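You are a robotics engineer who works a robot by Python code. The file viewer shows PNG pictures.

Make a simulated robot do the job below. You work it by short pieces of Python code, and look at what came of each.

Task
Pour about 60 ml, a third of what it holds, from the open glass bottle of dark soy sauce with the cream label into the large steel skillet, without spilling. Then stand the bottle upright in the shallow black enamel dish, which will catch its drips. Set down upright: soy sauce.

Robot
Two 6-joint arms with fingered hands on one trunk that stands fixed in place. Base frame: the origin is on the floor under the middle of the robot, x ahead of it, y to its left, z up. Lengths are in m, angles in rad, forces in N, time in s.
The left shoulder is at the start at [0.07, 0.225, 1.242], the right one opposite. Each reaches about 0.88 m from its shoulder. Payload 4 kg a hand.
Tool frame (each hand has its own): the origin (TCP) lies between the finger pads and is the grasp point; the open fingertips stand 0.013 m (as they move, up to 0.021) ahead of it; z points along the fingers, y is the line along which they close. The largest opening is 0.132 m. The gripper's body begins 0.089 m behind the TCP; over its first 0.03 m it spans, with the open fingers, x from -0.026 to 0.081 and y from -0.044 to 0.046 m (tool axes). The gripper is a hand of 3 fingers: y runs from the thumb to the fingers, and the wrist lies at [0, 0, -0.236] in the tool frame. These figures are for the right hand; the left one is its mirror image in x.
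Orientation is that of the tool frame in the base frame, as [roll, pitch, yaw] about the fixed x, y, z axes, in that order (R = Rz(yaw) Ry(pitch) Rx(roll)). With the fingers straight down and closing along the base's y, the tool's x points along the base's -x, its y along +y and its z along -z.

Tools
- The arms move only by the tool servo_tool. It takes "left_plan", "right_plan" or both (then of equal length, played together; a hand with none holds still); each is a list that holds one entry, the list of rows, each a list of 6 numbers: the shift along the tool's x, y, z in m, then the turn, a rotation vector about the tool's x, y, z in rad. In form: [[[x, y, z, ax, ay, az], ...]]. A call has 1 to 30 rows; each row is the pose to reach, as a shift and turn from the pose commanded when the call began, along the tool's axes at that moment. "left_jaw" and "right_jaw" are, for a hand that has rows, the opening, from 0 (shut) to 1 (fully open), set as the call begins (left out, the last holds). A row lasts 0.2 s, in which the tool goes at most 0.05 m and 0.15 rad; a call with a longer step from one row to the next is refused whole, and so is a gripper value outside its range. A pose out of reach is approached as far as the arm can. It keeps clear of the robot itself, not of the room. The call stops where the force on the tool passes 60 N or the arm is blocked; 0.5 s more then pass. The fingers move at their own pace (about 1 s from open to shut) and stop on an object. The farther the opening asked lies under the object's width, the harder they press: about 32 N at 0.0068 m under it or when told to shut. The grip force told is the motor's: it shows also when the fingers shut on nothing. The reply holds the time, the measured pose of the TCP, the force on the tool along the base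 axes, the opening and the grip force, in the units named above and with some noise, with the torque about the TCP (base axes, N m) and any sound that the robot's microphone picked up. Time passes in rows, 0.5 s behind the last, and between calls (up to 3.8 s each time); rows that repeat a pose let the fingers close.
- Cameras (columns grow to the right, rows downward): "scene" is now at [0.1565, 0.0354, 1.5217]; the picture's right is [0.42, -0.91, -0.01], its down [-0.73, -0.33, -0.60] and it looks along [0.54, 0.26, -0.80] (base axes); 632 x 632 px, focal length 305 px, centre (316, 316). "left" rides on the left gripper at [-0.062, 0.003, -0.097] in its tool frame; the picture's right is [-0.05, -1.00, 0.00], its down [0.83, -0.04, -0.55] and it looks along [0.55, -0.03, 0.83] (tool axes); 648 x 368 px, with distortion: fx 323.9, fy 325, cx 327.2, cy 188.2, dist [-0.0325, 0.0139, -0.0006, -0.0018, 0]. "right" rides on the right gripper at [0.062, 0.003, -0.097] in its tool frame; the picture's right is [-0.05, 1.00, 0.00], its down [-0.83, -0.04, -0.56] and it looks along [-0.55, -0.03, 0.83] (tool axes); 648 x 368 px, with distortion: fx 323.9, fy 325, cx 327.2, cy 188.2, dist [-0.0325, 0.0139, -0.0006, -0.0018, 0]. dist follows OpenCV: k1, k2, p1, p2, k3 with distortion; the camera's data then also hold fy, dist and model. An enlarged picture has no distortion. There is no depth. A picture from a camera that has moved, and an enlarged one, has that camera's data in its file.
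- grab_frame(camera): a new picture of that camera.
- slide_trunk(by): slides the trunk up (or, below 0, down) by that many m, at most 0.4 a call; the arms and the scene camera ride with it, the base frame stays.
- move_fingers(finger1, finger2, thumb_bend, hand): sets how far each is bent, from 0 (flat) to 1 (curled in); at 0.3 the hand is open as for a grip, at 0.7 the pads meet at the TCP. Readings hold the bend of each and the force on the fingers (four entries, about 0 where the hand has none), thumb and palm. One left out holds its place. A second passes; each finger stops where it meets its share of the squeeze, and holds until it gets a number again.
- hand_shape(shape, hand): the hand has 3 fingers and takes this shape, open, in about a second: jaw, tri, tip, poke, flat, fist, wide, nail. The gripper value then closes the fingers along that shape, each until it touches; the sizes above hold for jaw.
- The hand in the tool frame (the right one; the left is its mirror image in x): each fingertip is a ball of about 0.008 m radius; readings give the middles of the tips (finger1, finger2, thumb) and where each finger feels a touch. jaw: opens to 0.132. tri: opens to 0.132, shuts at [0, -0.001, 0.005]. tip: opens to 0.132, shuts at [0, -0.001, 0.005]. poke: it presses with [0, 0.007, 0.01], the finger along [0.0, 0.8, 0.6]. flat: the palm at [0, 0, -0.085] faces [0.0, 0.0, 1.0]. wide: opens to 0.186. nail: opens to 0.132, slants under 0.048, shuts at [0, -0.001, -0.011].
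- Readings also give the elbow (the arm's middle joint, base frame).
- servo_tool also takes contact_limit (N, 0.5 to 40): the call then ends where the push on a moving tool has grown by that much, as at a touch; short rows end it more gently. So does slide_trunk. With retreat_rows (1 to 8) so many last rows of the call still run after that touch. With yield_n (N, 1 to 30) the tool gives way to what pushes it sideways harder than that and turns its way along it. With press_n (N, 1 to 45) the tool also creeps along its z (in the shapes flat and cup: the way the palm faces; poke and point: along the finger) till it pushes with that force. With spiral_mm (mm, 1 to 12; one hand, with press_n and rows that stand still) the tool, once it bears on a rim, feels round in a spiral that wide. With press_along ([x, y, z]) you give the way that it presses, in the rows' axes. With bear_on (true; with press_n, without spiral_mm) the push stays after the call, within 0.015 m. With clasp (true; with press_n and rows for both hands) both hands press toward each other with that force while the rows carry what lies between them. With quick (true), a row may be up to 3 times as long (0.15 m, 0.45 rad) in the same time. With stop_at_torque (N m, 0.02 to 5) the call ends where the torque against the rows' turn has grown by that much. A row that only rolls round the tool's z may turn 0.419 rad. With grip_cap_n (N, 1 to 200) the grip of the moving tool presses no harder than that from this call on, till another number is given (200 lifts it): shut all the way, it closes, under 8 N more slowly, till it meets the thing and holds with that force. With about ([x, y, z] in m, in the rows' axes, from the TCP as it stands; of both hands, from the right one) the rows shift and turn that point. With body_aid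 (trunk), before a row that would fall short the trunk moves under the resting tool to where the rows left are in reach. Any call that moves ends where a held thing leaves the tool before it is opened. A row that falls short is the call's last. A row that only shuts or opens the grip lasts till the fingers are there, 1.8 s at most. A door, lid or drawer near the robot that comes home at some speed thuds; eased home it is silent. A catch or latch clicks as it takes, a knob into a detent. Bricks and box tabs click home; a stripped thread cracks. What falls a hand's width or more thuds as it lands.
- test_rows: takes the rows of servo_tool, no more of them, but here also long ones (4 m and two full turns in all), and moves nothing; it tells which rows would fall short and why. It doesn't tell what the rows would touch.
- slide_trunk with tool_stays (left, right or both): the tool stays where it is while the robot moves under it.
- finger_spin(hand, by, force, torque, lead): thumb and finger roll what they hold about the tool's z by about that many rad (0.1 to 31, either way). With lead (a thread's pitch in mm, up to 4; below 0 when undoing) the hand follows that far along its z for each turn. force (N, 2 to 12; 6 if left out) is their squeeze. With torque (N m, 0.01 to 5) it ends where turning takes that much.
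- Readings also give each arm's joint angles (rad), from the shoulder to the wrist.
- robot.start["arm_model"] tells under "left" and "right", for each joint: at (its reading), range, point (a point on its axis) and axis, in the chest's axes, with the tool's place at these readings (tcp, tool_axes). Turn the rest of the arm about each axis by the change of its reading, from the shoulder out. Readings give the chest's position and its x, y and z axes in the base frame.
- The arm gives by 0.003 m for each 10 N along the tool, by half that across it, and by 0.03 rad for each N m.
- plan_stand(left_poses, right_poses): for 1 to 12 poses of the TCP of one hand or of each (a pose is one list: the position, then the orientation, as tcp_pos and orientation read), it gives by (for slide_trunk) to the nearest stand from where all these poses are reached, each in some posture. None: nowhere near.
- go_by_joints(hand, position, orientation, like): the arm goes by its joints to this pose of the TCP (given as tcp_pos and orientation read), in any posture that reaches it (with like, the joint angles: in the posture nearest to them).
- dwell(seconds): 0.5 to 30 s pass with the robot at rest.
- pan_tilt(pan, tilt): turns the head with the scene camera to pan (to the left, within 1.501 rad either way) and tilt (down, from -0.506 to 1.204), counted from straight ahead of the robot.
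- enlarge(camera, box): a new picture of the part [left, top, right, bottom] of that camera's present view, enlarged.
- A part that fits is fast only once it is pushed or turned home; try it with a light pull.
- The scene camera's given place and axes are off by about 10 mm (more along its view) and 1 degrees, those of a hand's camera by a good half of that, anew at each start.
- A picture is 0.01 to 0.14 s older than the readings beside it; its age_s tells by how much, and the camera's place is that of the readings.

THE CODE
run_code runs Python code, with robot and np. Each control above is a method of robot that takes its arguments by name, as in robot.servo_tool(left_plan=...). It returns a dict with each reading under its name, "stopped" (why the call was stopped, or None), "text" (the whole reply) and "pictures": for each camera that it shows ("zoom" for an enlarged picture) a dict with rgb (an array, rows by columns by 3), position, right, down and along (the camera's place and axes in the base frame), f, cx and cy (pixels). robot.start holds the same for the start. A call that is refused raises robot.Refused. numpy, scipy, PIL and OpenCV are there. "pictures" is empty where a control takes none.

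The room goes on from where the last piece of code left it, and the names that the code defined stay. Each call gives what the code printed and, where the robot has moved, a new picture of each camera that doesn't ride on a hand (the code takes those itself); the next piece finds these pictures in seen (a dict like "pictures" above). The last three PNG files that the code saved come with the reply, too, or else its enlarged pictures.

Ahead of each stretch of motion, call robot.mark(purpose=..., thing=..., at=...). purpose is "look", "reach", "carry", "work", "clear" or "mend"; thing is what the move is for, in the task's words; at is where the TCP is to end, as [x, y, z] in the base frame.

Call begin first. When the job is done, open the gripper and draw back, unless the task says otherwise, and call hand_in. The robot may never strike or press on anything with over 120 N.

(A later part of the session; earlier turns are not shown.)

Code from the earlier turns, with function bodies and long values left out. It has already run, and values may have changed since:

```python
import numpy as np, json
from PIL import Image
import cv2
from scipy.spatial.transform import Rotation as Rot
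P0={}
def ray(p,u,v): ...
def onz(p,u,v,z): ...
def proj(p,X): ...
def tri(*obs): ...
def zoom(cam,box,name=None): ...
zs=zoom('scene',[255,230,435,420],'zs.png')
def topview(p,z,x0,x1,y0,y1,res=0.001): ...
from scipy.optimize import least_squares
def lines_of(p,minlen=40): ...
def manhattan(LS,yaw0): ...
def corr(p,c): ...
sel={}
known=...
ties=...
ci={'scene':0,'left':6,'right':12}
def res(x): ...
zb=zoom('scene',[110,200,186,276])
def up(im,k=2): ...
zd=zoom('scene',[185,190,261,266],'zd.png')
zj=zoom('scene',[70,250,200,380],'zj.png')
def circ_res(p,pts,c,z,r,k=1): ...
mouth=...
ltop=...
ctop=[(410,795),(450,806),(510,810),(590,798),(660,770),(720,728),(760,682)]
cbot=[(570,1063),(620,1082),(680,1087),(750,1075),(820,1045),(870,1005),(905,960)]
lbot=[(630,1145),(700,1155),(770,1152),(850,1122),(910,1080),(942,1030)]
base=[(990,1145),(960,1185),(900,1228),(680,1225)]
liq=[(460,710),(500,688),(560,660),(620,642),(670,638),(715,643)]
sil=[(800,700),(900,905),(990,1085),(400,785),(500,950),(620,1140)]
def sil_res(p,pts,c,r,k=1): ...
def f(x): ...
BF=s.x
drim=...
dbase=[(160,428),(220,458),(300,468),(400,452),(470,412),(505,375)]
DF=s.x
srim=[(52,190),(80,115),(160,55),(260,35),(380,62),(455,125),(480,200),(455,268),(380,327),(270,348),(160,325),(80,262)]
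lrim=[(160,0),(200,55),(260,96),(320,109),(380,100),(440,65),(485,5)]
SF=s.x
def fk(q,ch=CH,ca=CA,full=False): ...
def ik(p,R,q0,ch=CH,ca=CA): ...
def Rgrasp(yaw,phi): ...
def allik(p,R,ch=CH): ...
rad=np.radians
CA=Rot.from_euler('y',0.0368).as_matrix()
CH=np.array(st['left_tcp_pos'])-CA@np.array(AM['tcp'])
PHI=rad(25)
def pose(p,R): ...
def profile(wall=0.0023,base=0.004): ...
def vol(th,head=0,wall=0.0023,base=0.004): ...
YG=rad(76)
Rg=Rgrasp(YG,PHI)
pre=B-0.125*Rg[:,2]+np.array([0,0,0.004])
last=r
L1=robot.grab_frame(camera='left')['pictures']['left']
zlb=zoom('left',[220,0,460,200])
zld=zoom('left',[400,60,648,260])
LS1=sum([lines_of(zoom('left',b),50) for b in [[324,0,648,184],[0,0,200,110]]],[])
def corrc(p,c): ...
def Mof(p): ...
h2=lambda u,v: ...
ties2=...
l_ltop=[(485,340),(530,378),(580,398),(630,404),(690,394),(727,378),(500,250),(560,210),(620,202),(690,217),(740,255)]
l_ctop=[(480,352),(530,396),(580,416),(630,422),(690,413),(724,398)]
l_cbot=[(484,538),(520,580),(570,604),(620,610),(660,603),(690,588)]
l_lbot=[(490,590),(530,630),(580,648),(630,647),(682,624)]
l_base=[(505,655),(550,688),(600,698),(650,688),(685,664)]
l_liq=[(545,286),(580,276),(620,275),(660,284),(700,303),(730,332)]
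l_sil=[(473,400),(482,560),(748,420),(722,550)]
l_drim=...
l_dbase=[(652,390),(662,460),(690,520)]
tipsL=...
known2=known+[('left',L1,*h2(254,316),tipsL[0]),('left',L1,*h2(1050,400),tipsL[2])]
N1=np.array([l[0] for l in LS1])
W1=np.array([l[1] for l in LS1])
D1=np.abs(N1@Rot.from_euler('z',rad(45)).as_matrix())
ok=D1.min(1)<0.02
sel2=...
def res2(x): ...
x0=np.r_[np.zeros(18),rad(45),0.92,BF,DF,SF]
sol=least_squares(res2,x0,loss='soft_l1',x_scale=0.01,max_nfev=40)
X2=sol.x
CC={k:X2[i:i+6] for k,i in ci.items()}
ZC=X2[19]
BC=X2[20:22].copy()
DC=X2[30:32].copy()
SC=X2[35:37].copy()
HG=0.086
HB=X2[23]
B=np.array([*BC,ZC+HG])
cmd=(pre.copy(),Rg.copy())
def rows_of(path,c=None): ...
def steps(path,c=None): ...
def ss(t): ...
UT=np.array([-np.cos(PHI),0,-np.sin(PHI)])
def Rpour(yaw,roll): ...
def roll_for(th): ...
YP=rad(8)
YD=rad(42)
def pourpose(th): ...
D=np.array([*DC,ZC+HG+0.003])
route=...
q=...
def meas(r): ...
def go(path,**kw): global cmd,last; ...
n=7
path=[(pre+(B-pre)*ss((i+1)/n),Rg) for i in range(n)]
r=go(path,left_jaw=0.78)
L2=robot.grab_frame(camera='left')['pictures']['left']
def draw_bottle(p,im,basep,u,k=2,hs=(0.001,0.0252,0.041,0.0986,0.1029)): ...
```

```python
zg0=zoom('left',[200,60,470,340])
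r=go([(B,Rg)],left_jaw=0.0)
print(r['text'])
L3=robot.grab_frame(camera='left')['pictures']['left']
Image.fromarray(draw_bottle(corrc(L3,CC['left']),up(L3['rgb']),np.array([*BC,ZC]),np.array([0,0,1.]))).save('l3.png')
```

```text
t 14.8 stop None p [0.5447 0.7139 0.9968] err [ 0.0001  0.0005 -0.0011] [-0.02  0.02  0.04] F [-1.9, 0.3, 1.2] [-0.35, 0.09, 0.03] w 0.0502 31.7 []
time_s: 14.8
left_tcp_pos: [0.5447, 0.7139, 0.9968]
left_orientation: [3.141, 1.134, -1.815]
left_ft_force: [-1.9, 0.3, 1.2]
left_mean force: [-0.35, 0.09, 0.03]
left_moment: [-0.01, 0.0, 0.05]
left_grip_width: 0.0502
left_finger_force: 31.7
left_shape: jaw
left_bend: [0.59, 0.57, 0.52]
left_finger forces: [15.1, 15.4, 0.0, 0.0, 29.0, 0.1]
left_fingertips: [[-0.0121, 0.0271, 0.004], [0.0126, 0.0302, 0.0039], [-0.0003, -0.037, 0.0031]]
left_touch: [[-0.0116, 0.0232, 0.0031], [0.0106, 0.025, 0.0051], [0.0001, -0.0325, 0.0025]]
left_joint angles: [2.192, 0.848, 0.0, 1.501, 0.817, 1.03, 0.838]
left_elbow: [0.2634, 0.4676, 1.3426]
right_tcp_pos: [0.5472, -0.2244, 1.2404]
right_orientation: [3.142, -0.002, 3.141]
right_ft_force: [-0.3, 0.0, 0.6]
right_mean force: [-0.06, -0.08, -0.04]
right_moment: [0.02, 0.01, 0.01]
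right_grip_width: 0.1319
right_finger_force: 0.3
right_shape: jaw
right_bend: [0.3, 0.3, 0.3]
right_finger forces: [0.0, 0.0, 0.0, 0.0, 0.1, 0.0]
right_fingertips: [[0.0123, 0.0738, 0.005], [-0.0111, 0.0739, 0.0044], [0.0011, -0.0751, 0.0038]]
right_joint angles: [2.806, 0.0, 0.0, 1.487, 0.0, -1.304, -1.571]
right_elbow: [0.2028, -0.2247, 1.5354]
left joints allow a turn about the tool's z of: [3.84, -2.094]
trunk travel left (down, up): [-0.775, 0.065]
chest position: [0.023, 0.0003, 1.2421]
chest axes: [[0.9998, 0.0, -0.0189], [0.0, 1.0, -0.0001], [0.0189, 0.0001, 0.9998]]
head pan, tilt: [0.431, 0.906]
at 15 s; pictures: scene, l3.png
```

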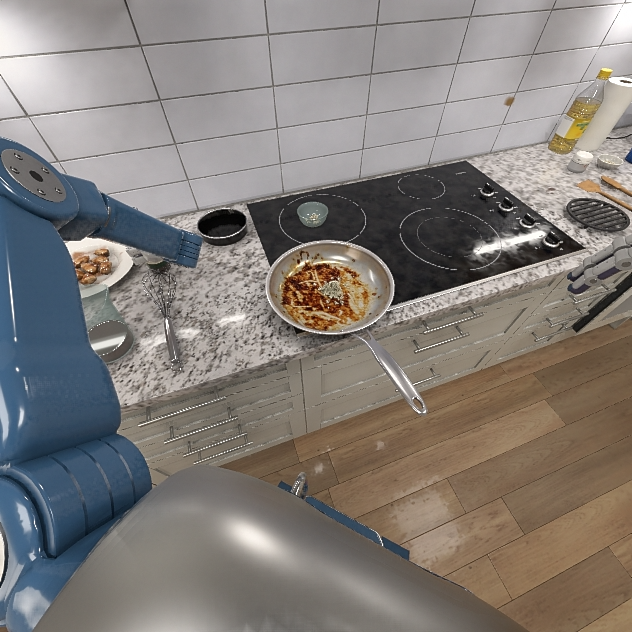

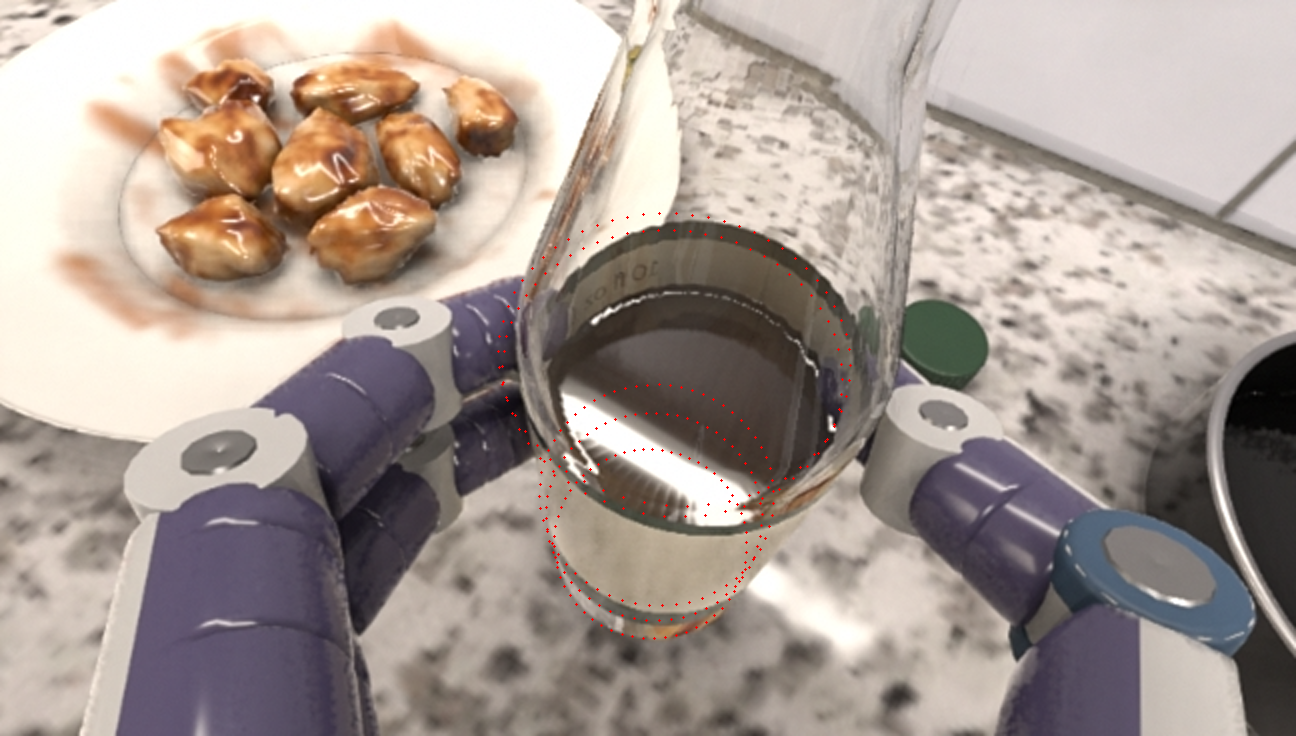

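```python
zg1=zoom('left',[200,60,470,340])
Image.fromarray(up(zg0['rgb'],3)[:,400:1544]).save('g0.png');Image.fromarray(up(zg1['rgb'],3)[:,400:1544]).save('g1.png')
print(zg1['rgb'].shape,zg1['f'])
```

```text
(372, 648, 3) 426.6
at 15 s; pictures: g0.png, g1.png
```

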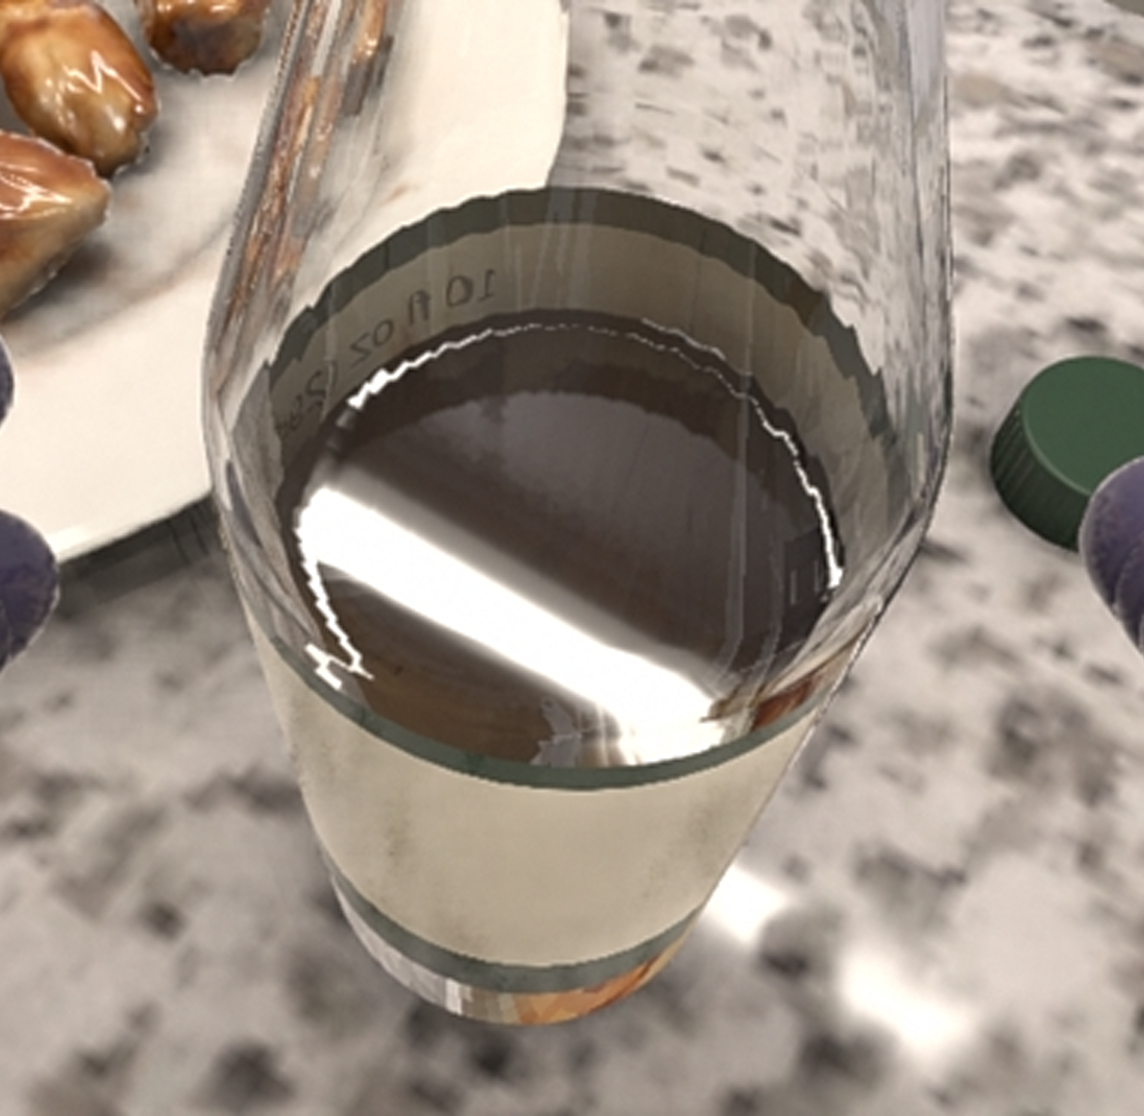

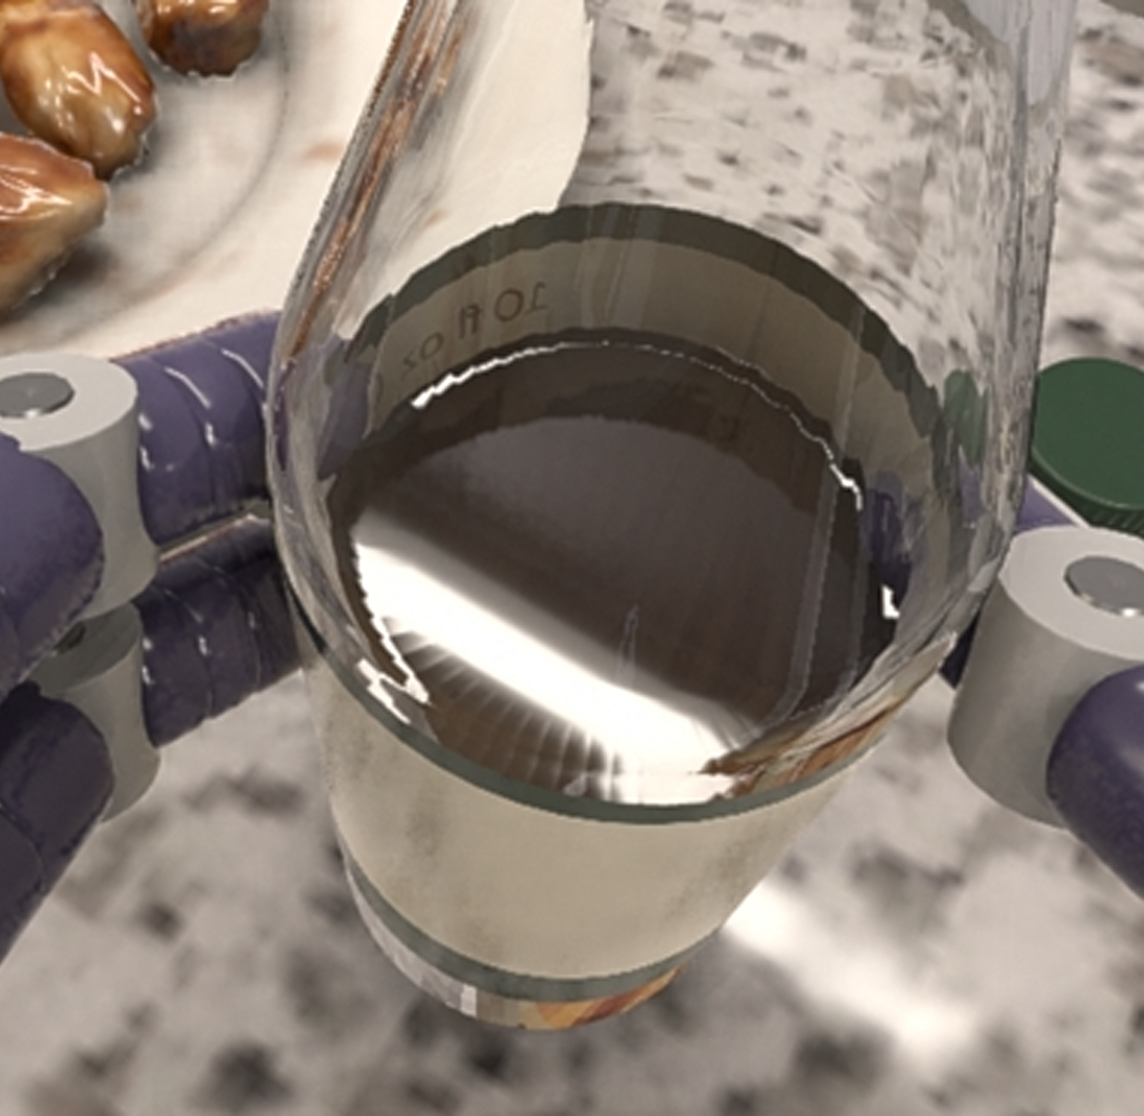

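```python
RB=0.0287
def basis(u):
    a=np.cross(u,[0.3,0.5,0.1]);a/=np.linalg.norm(a);return a,np.cross(u,a)
def fit_bottle(p,circs,sils,b0,u0,conv):
    a0,c0=basis(u0);t=np.linspace(0,2*np.pi,721)
    def un(x):
        u=u0+x[3]*a0+x[4]*c0;return b0+x[:3],u/np.linalg.norm(u)
    def f(x):
        b,u=un(x);a,c=basis(u);out=[]
        for h,rr,pts,w in circs:
            U=proj(p,b+h*u+rr*(np.outer(np.cos(t),a)+np.outer(np.sin(t),c)))
            for q in pts:
                q=np.array(conv(*q));i=np.argmin(((U[:-1]-q)**2).sum(1));d=U[i+1]-U[i];d/=np.linalg.norm(d);e=q-U[i];out.append(w*(d[0]*e[1]-d[1]*e[0]))
        for q in sils:
            o,d=ray(p,*conv(*q));n=np.cross(d,u);n/=np.linalg.norm(n);out.append((abs(n@(b-o))-RB)*p['f']/0.13)
        return np.array(out)
    s=least_squares(f,np.zeros(5),x_scale=[1e-3]*3+[1e-2]*2,diff_step=None,loss='soft_l1');b,u=un(s.x);return b,u,np.sqrt(np.mean(s.fun**2))
c3=lambda u,v:((u+400+.5)/3-.5,(v+.5)/3-.5)
g0=[(0.0986,RB,[(280,668),(330,706),(400,746),(480,777),(580,790),(680,778),(750,750),(805,718)],1),(0.1029,RB,[(345,700),(420,737),(500,760),(580,768),(660,763),(740,738)],1),(0.041,RB,[(340,880),(390,920),(460,955),(545,968),(620,955),(690,915)],1),(0.0252,RB,[(365,928),(420,968),(480,989),(545,994),(600,985),(660,955)],1),(0.001,RB-0.001,[(400,985),(460,1015),(530,1026),(600,1010),(650,975)],.5),(0.1029,RB,[(290,325),(350,265),(450,208),(560,187),(680,203),(790,268),(860,350)],.3)]
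g1=[(0.0986,RB,[(340,688),(400,742),(470,783),(560,814),(650,826),(740,816),(800,795),(855,765)],1),(0.1029,RB,[(420,730),(500,776),(580,798),(650,805),(720,802),(790,783)],1),(0.041,RB,[(350,865),(400,918),(480,963),(570,981),(640,972),(710,937)],1),(0.0252,RB,[(375,920),(430,966),(500,995),(570,1003),(630,992),(680,968)],1),(0.001,RB-0.001,[(400,972),(470,1015),(550,1030),(610,1018),(665,988)],.5),(0.1029,RB,[(360,325),(430,265),(520,220),(630,202),(740,225),(850,295),(925,385)],.3)]
Z=np.array([0,0,1.]);pm,Rm=meas(last)
f0=fit_bottle(corrc(zg0,CC['left']),g0,[(250,620),(300,780),(870,630),(740,850)],np.array([*BC,ZC]),Z,c3)
f1=fit_bottle(corrc(zg1,CC['left']),g1,[(305,640),(330,790),(920,685),(780,865)],np.array([*BC,ZC]),Z,c3)
for f_ in (f0,f1): print(f_,'tool:',Rm.T@(f_[0]-pm),Rm.T@f_[1],'lean',np.degrees(np.arccos(f_[1][2])))
du=f1[1]-f0[1];u1=Z+du;u1/=np.linalg.norm(u1)
UB=Rm.T@u1;BB=Rm.T@(f1[0]-pm);print(UT,UB,BB)
```

```text
(array([0.5427, 0.7132, 0.9118]), array([0.0055, 0.0021, 1.    ]), np.float64(0.8956335082235858)) tool: [0.0775 0.0017 0.0349] [-0.9075 -0.0046 -0.42  ] lean 0.3387591418124217
(array([0.5451, 0.712 , 0.9119]), array([ 0.0283, -0.0221,  0.9994]), np.float64(0.9820137389720677)) tool: [ 0.0777 -0.0009  0.0343] [-0.8994 -0.0326 -0.436 ] lean 2.058832280711293
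[-0.9063  0.     -0.4226] [-0.898  -0.0277 -0.4391] [ 0.0777 -0.0009  0.0343]
at 15 s; pictures: none, as the robot has not moved
```

```python
from scipy.optimize import brentq
def roll_b(th): return brentq(lambda r:(Rpour(YP,r)@UB)[2]-np.cos(th),0.1,2.2)
u83=Rpour(YP,roll_b(rad(83)))@UB
PB=np.array([*SC,0])-HB*u83;PB[2]=0.994+RB+0.001   # where the base's middle stays during the pour
def ppose(th):
    R=Rpour(YP,roll_b(th));return PB-R@BB,R
b_start=B+Rg@BB;r_end=roll_b(rad(68));n=30;path=[]
for i in range(1,n+1):
    s=ss((i-4)/21);yaw=YG+(YP-YG)*ss((i-4)/21);ro=r_end*ss((i-13)/17)
    R=Rpour(yaw,ro);b=b_start+(PB-b_start)*s
    b[2]=b_start[2]+(1.003-b_start[2])*ss(i/7)+(PB[2]-1.003)*ss((i-11)/12)
    path.append((b-R@BB,R))
print(steps(path),PB)
for i,(p,R) in enumerate(path):
    b=p+R@BB;u=R@UB;m=b+HB*u
    if i%2: print(i,'tcp',p.round(3),'tilt',np.degrees(np.arccos(u[2])).round(1),'low',round(b[2]-RB*np.sqrt(1-u[2]**2),3),'base',b[:2].round(3),'mouth from pan middle',np.linalg.norm(m[:2]-SC).round(3),m[2].round(3))
print(robot.test_rows(left_plan=[rows_of(path)])['text'])
```

```text
(np.float64(0.029704199293278007), 0.14871261392343554) [0.7091 0.409  1.0237]
1 tcp [0.545 0.713 1.016] tilt 1.9 low 0.93 base [0.545 0.711] mouth from pan middle 0.486 1.118
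3 tcp [0.545 0.713 1.052] tilt 1.9 low 0.967 base [0.545 0.711] mouth from pan middle 0.486 1.155
5 tcp [0.549 0.706 1.083] tilt 1.9 low 0.997 base [0.549 0.704] mouth from pan middle 0.478 1.185
7 tcp [0.56  0.685 1.088] tilt 1.9 low 1.002 base [0.561 0.683] mouth from pan middle 0.455 1.19
9 tcp [0.578 0.653 1.088] tilt 1.9 low 1.002 base [0.578 0.652] mouth from pan middle 0.421 1.19
11 tcp [0.599 0.615 1.088] tilt 1.9 low 1.002 base [0.598 0.613] mouth from pan middle 0.379 1.191
13 tcp [0.623 0.572 1.091] tilt 2.5 low 1.005 base [0.621 0.571] mouth from pan middle 0.333 1.193
15 tcp [0.65  0.523 1.095] tilt 7.2 low 1.007 base [0.645 0.528] mouth from pan middle 0.275 1.197
17 tcp [0.676 0.47  1.098] tilt 15.7 low 1.008 base [0.667 0.487] mouth from pan middle 0.21 1.196
19 tcp [0.695 0.418 1.098] tilt 26.5 low 1.008 base [0.686 0.452] mouth from pan middle 0.145 1.188
21 tcp [0.704 0.376 1.092] tilt 38.2 low 1.006 base [0.7   0.426] mouth from pan middle 0.092 1.171
23 tcp [0.706 0.348 1.081] tilt 49.4 low 1.002 base [0.708 0.411] mouth from pan middle 0.056 1.145
25 tcp [0.702 0.338 1.069] tilt 59.0 low 0.999 base [0.709 0.409] mouth from pan middle 0.037 1.12
27 tcp [0.699 0.333 1.061] tilt 65.5 low 0.998 base [0.709 0.409] mouth from pan middle 0.026 1.101
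29 tcp [0.698 0.332 1.057] tilt 68.0 low 0.997 base [0.709 0.409] mouth from pan middle 0.022 1.094
every row is in reach
left fingertips at the last pose, as now bent (base frame): [[0.714, 0.33, 1.082], [0.709, 0.353, 1.079], [0.687, 0.321, 1.024]]
at 15 s; pictures: scene
```

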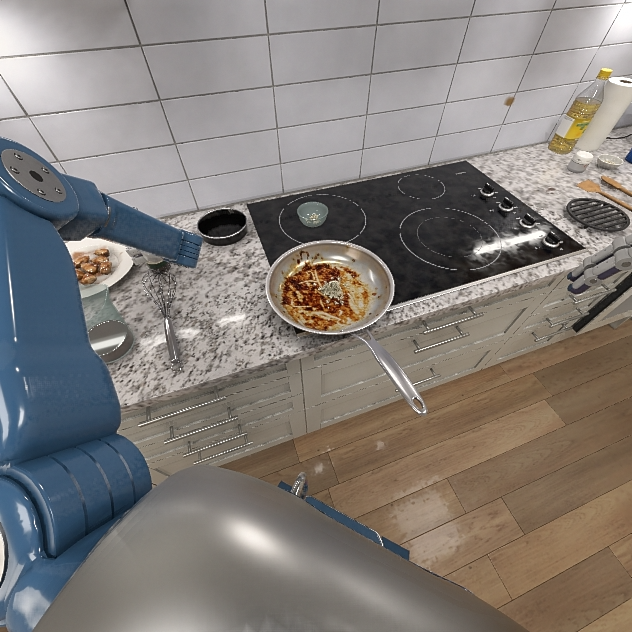

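```python
robot.mark(purpose='carry',thing='bottle of soy sauce to the steel skillet',at=[float(a) for a in path[-1][0]])
r=go(path)
print({k:r[k] for k in ['left_finger forces','left_touch','left_fingertips','left_moment','left_joint angles','trunk travel left (down, up)']})
L4=robot.grab_frame(camera='left')['pictures']['left'];pm,Rm=meas(r)
Image.fromarray(draw_bottle(corrc(L4,CC['left']),up(L4['rgb']),pm+Rm@BB,Rm@UB)).save('l4.png')
zp=zoom('scene',[240,190,400,350]);Image.fromarray(draw_bottle(corrc(zp,CC['scene']),up(zp['rgb']),pm+Rm@BB,Rm@UB)).save('zp.png')
```

```text
t 21.2 stop None p [0.6977 0.3324 1.0577] err [0.0001 0.0004 0.0003] [-0.15  0.08 -0.3 ] F [0.2, 0.0, -4.0] None w 0.0497 31.7 []
{'left_finger forces': [14.1, 14.4, 0.1, 0.0, 32.3, 0.0], 'left_touch': [[-0.0112, 0.0212, 0.0027], [0.0113, 0.0235, 0.0047], [0.0009, -0.0328, 0.0022]], 'left_fingertips': [[-0.0125, 0.0263, 0.0038], [0.0124, 0.0286, 0.0039], [0.0001, -0.0379, 0.0037]], 'left_moment': [-0.11, 0.03, -0.03], 'left_joint angles': [2.375, 0.34, 0.0, 1.955, 0.003, 0.75, 0.003], 'trunk travel left (down, up)': [-0.775, 0.065]}
at 21 s; pictures: scene, l4.png, zp.png
```

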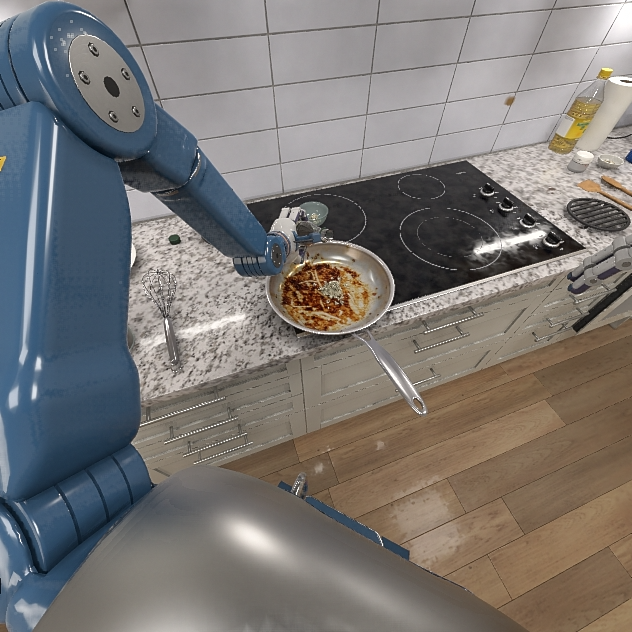

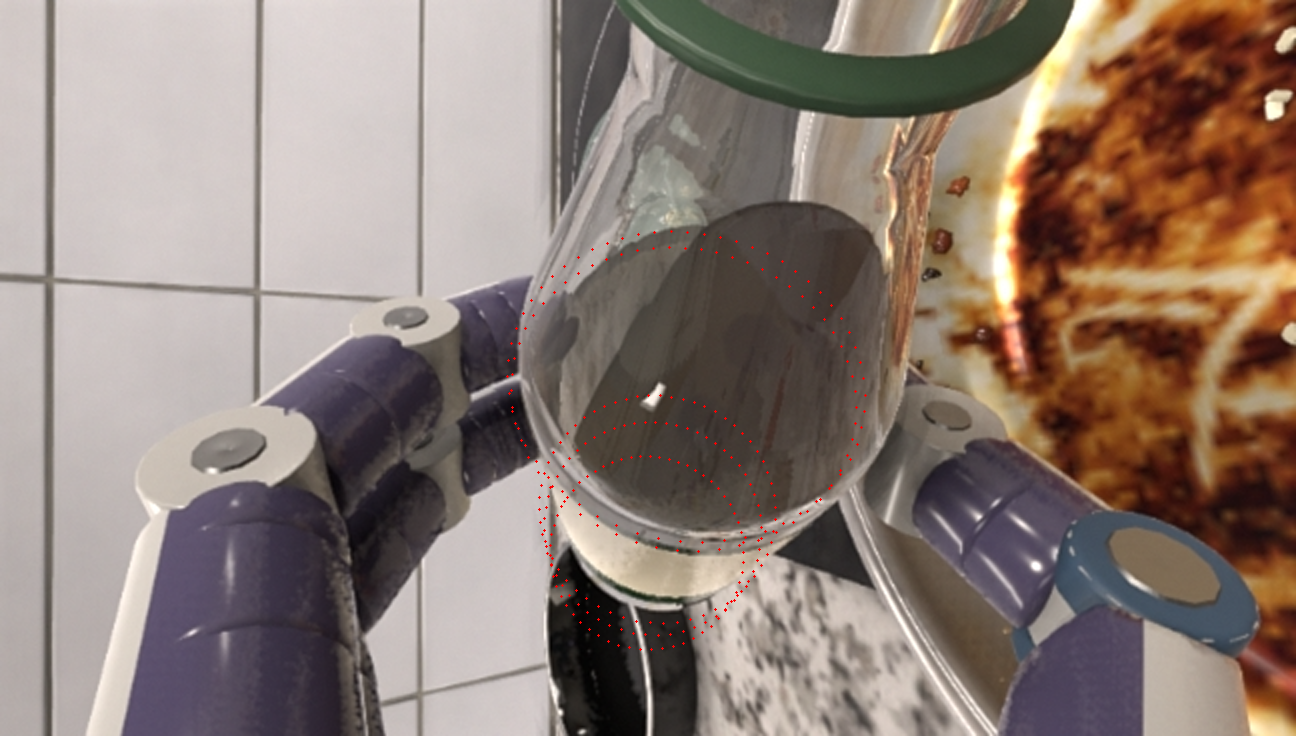

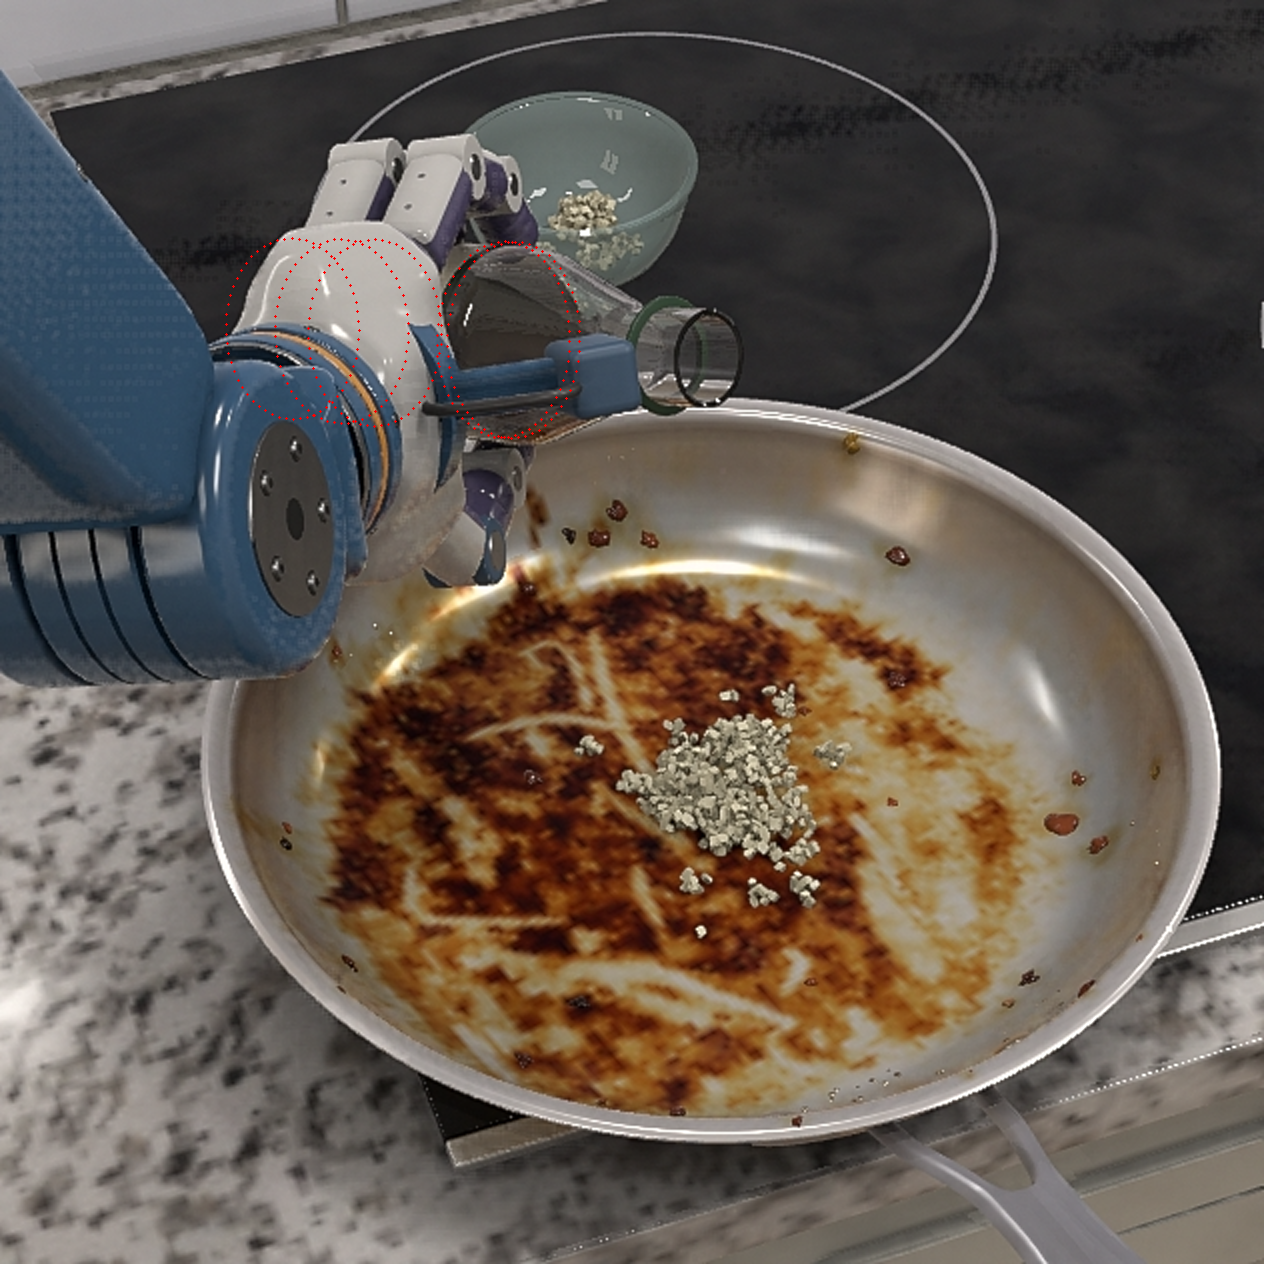

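```python
za=zoom('left',[200,0,580,330]);sa=zoom('scene',[285,210,345,270])
r=robot.dwell(seconds=3);last=r;print(r['time_s'],r['left_mean force'],r['left_moment'],r['left_touch'],r['left_finger forces']);Wpre=[(3,r['left_mean force'][2])]
zb2=zoom('left',[200,0,580,330]);sb=zoom('scene',[285,210,345,270])
Image.fromarray(np.vstack([up(za['rgb']),up(zb2['rgb'])])).save('cmp.png')
Image.fromarray(up(sb['rgb'])).save('sb.png')
ring=[(229,320),(245,343),(290,359),(340,358),(400,340),(445,312),(468,280),(465,250),(440,230)]
S=corrc(zb,CC['scene'])
s=least_squares(lambda x:np.array(circ_res(S,ring,BC,ZC+x[0],x[1],2))*1000,[0.168,0.0165],x_scale=0.01);print('ring',s.x,np.abs(s.fun).max());RING=s.x
```

```text
24.2 [-0.16, 0.04, -4.25] [-0.08, 0.0, -0.02] [[-0.0112, 0.0206, 0.0028], [0.0111, 0.0233, 0.0052], [0.0015, -0.0329, 0.0024]] [14.1, 14.5, 0.1, 0.0, 32.3, 0.1]
ring [0.1707 0.0166] 0.4438059032647601
at 24 s; pictures: scene, cmp.png, sb.png
```

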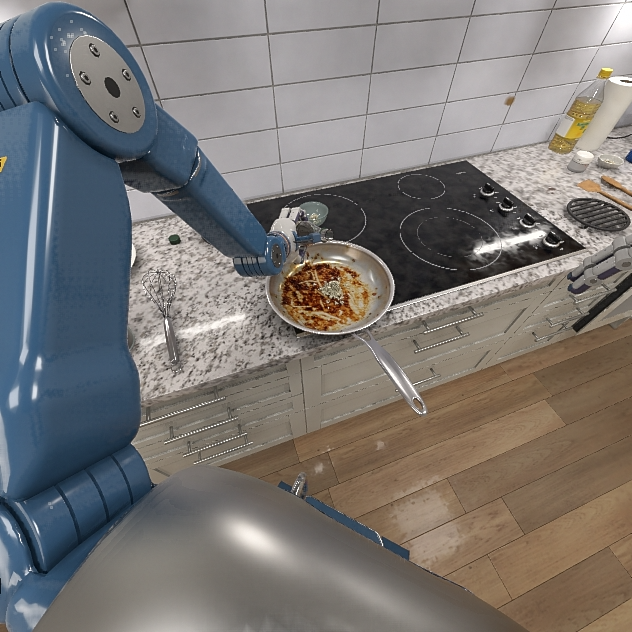

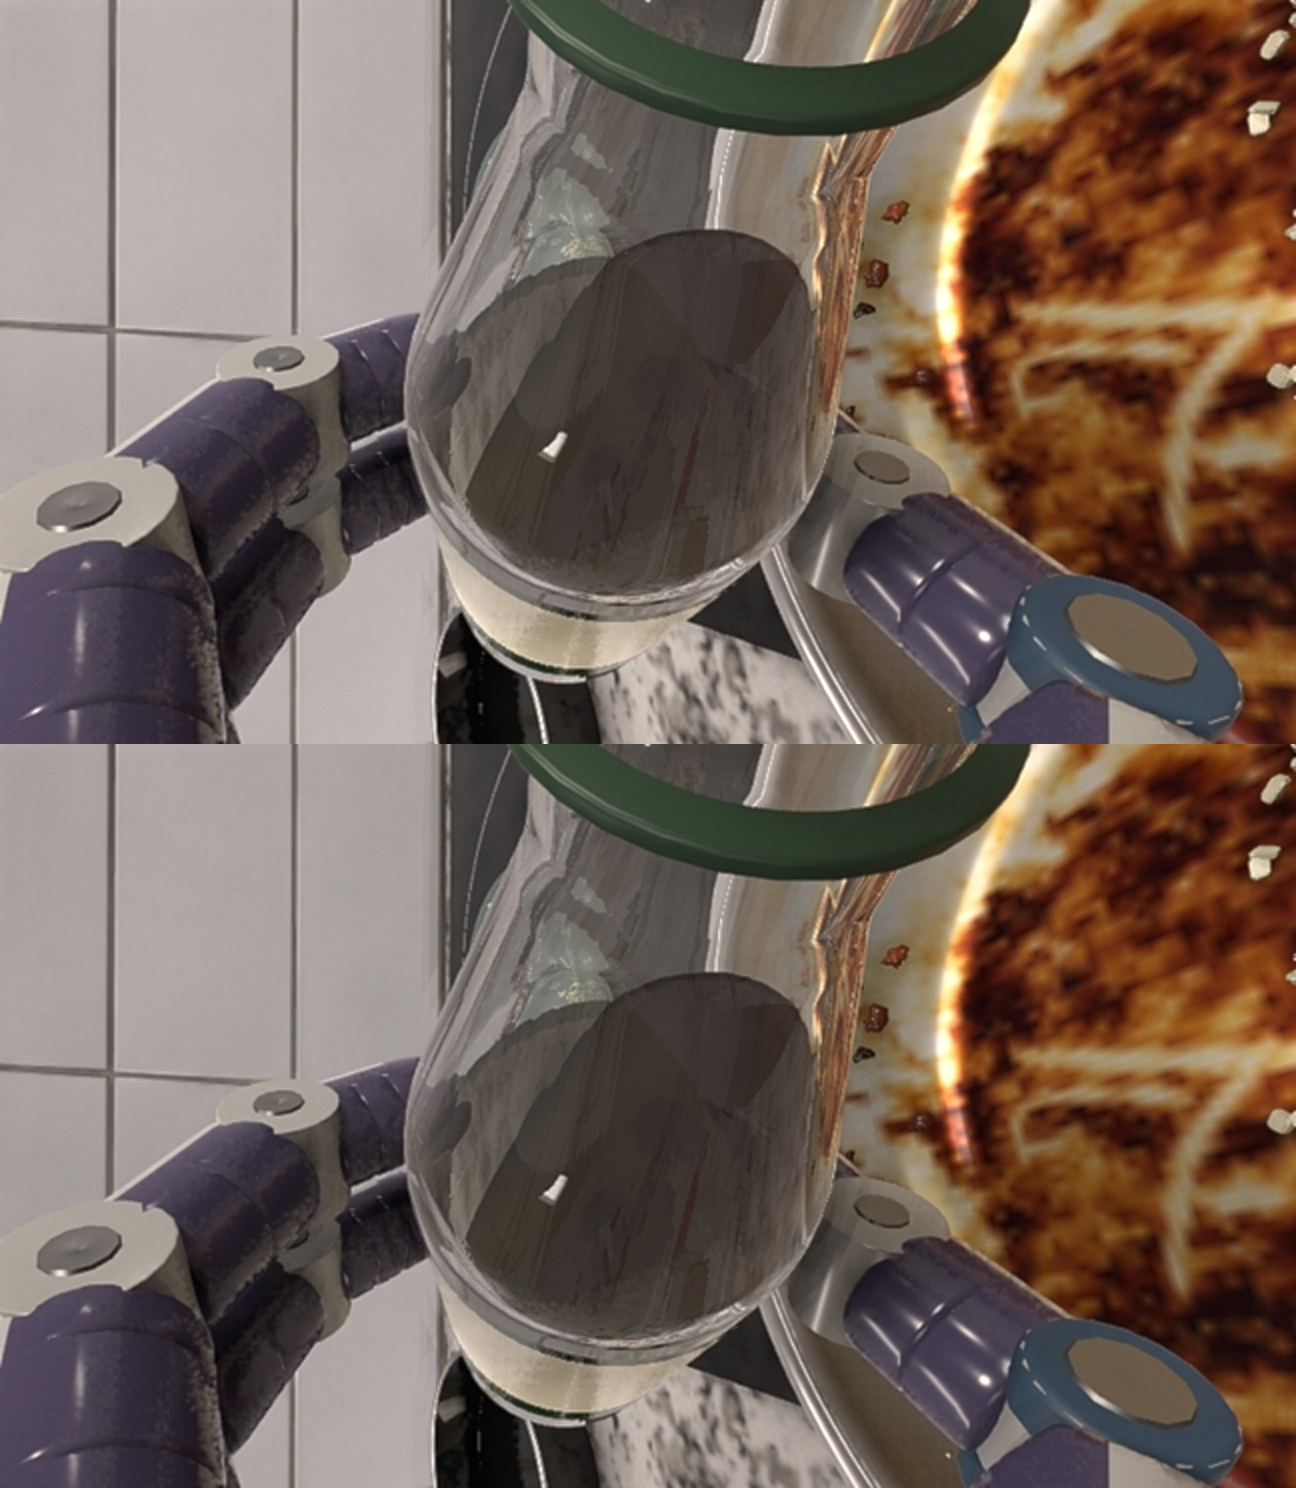

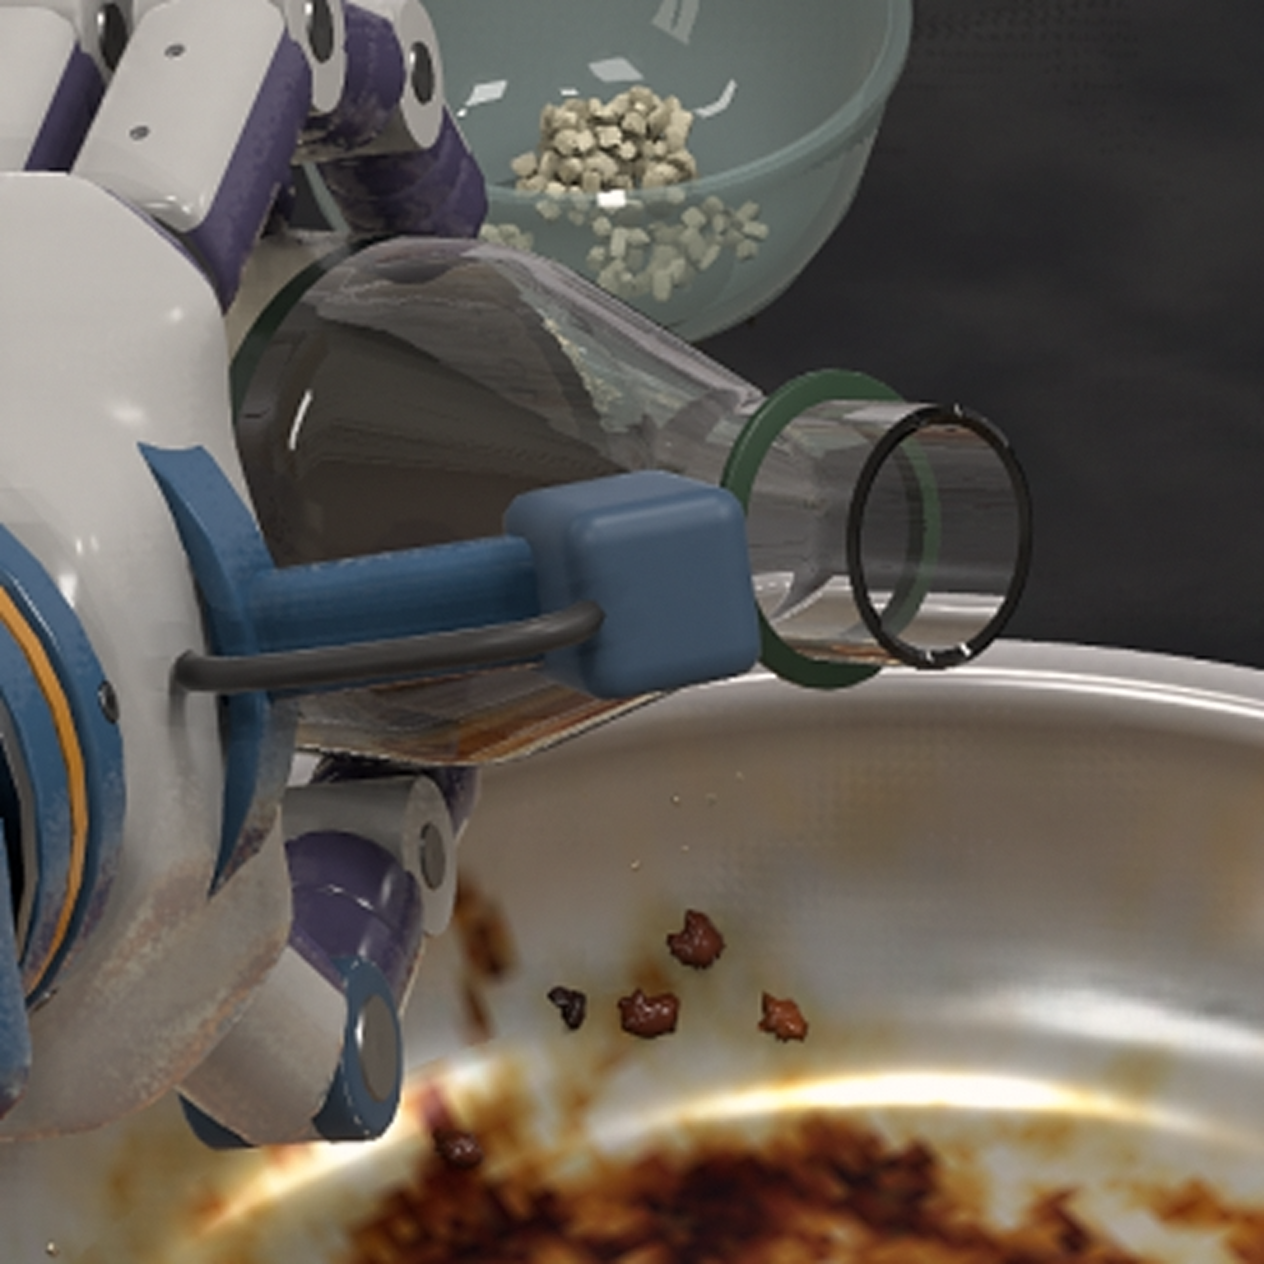

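```python
def fit_multi(views,b0,u0,shift=False):
    a0,c0=basis(u0);t=np.linspace(0,2*np.pi,721)
    def un(x):
        u=u0+x[3]*a0+x[4]*c0;return b0+x[:3],u/np.linalg.norm(u)
    def f(x):
        b_,u=un(x);a,c=basis(u);out=[]
        for p,circs,sils,conv,dist,sh in views:
            b=b_+(x[5:8] if sh else 0)
            for h,rr,pts,w in circs:
                U=proj(p,b+h*u+rr*(np.outer(np.cos(t),a)+np.outer(np.sin(t),c)))
                for q in pts:
                    q=np.array(conv(*q));i=np.argmin(((U[:-1]-q)**2).sum(1));d=U[i+1]-U[i];d/=np.linalg.norm(d);e=q-U[i];out.append(w*(d[0]*e[1]-d[1]*e[0]))
            for q in sils:
                o,d=ray(p,*conv(*q));n=np.cross(d,u);n/=np.linalg.norm(n);out.append((abs(n@(b-o))-RB)*p['f']/dist)
        return np.r_[out,x[5:8]/0.002]
    s=least_squares(f,np.zeros(8),x_scale=[1e-3]*3+[1e-2]*2+[1e-3]*3,loss='soft_l1');b,u=un(s.x);return b,u,np.sqrt(np.mean(s.fun**2)),s.x[5:8]
pm,Rm=meas(last)
vh=(corrc(za,CC['left']),[(RING[0],RING[1],[(510,0),(560,55),(650,103),(740,128),(820,135),(900,118),(980,75),(1030,10)],0.3),(0.0986,RB,[(490,590),(550,617),(610,624),(680,612)],1),(0.041,RB,[(465,625),(510,657),(560,670),(610,665)],1),(0.001,RB-0.001,[(530,678),(580,682)],.5)],[(440,540),(455,600),(740,580),(650,645)],h2,0.13,False)
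vs=(corrc(sb,CC['scene']),[(HB,0.0135,[(848,545),(865,465),(905,417),(950,405),(1000,430),(1028,490),(1030,550),(1005,625),(960,664),(915,665),(870,625)],.5),(RING[0],RING[1],[(722,490),(745,420),(790,380),(840,368),(880,380),(770,665),(820,688),(860,680)],.4),(0.1029,RB,[(250,350),(275,310),(315,272)],.2)],[(310,750),(420,763)],h2,0.72,True)
ug=Rm@Rot.from_euler('y',-0.15).apply(UB);bg=pm-0.085*ug
for V in ([vh],[vh,vs]):
    b,u,e,sh=fit_multi(V,bg,ug);print('tilt',np.degrees(np.arccos(u[2])).round(2),'u',u,'tool',Rm.T@u,Rm.T@(b-pm),'mouth',b+HB*u,'rms',e,sh)
im=up(sb['rgb']);pc=corrc(sb,CC['scene']);a_,c_=basis(u);t=np.linspace(0,2*np.pi,80)
for h,rr in [(HB,0.0135),RING,(0.1029,RB),(0.0986,RB)]:
    for x,y in proj(pc,b+sh+h*u+rr*(np.outer(np.cos(t),a_)+np.outer(np.sin(t),c_))): cv2.circle(im,(int(2*x+1),int(2*y+1)),2,(255,0,0),-1)
Image.fromarray(im).save('sb.png')
Image.fromarray(draw_bottle(corrc(za,CC['left']),up(za['rgb']),b,u)).save('za.png')
```

```text
tilt 65.57 u [-0.2771 -0.8673  0.4135] tool [-0.8481 -0.0168 -0.5296] [ 0.0726 -0.0035  0.0422] mouth [0.6652 0.2424 1.0962] rms 0.9986948327452164 [0. 0. 0.]
tilt 65.44 u [-0.2748 -0.867   0.4156] tool [-0.8489 -0.014  -0.5284] [ 0.0728 -0.0038  0.0421] mouth [0.6654 0.2425 1.0964] rms 0.8193663053049662 [-0.0001 -0.0002  0.0006]
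at 24 s; pictures: sb.png, za.png
```

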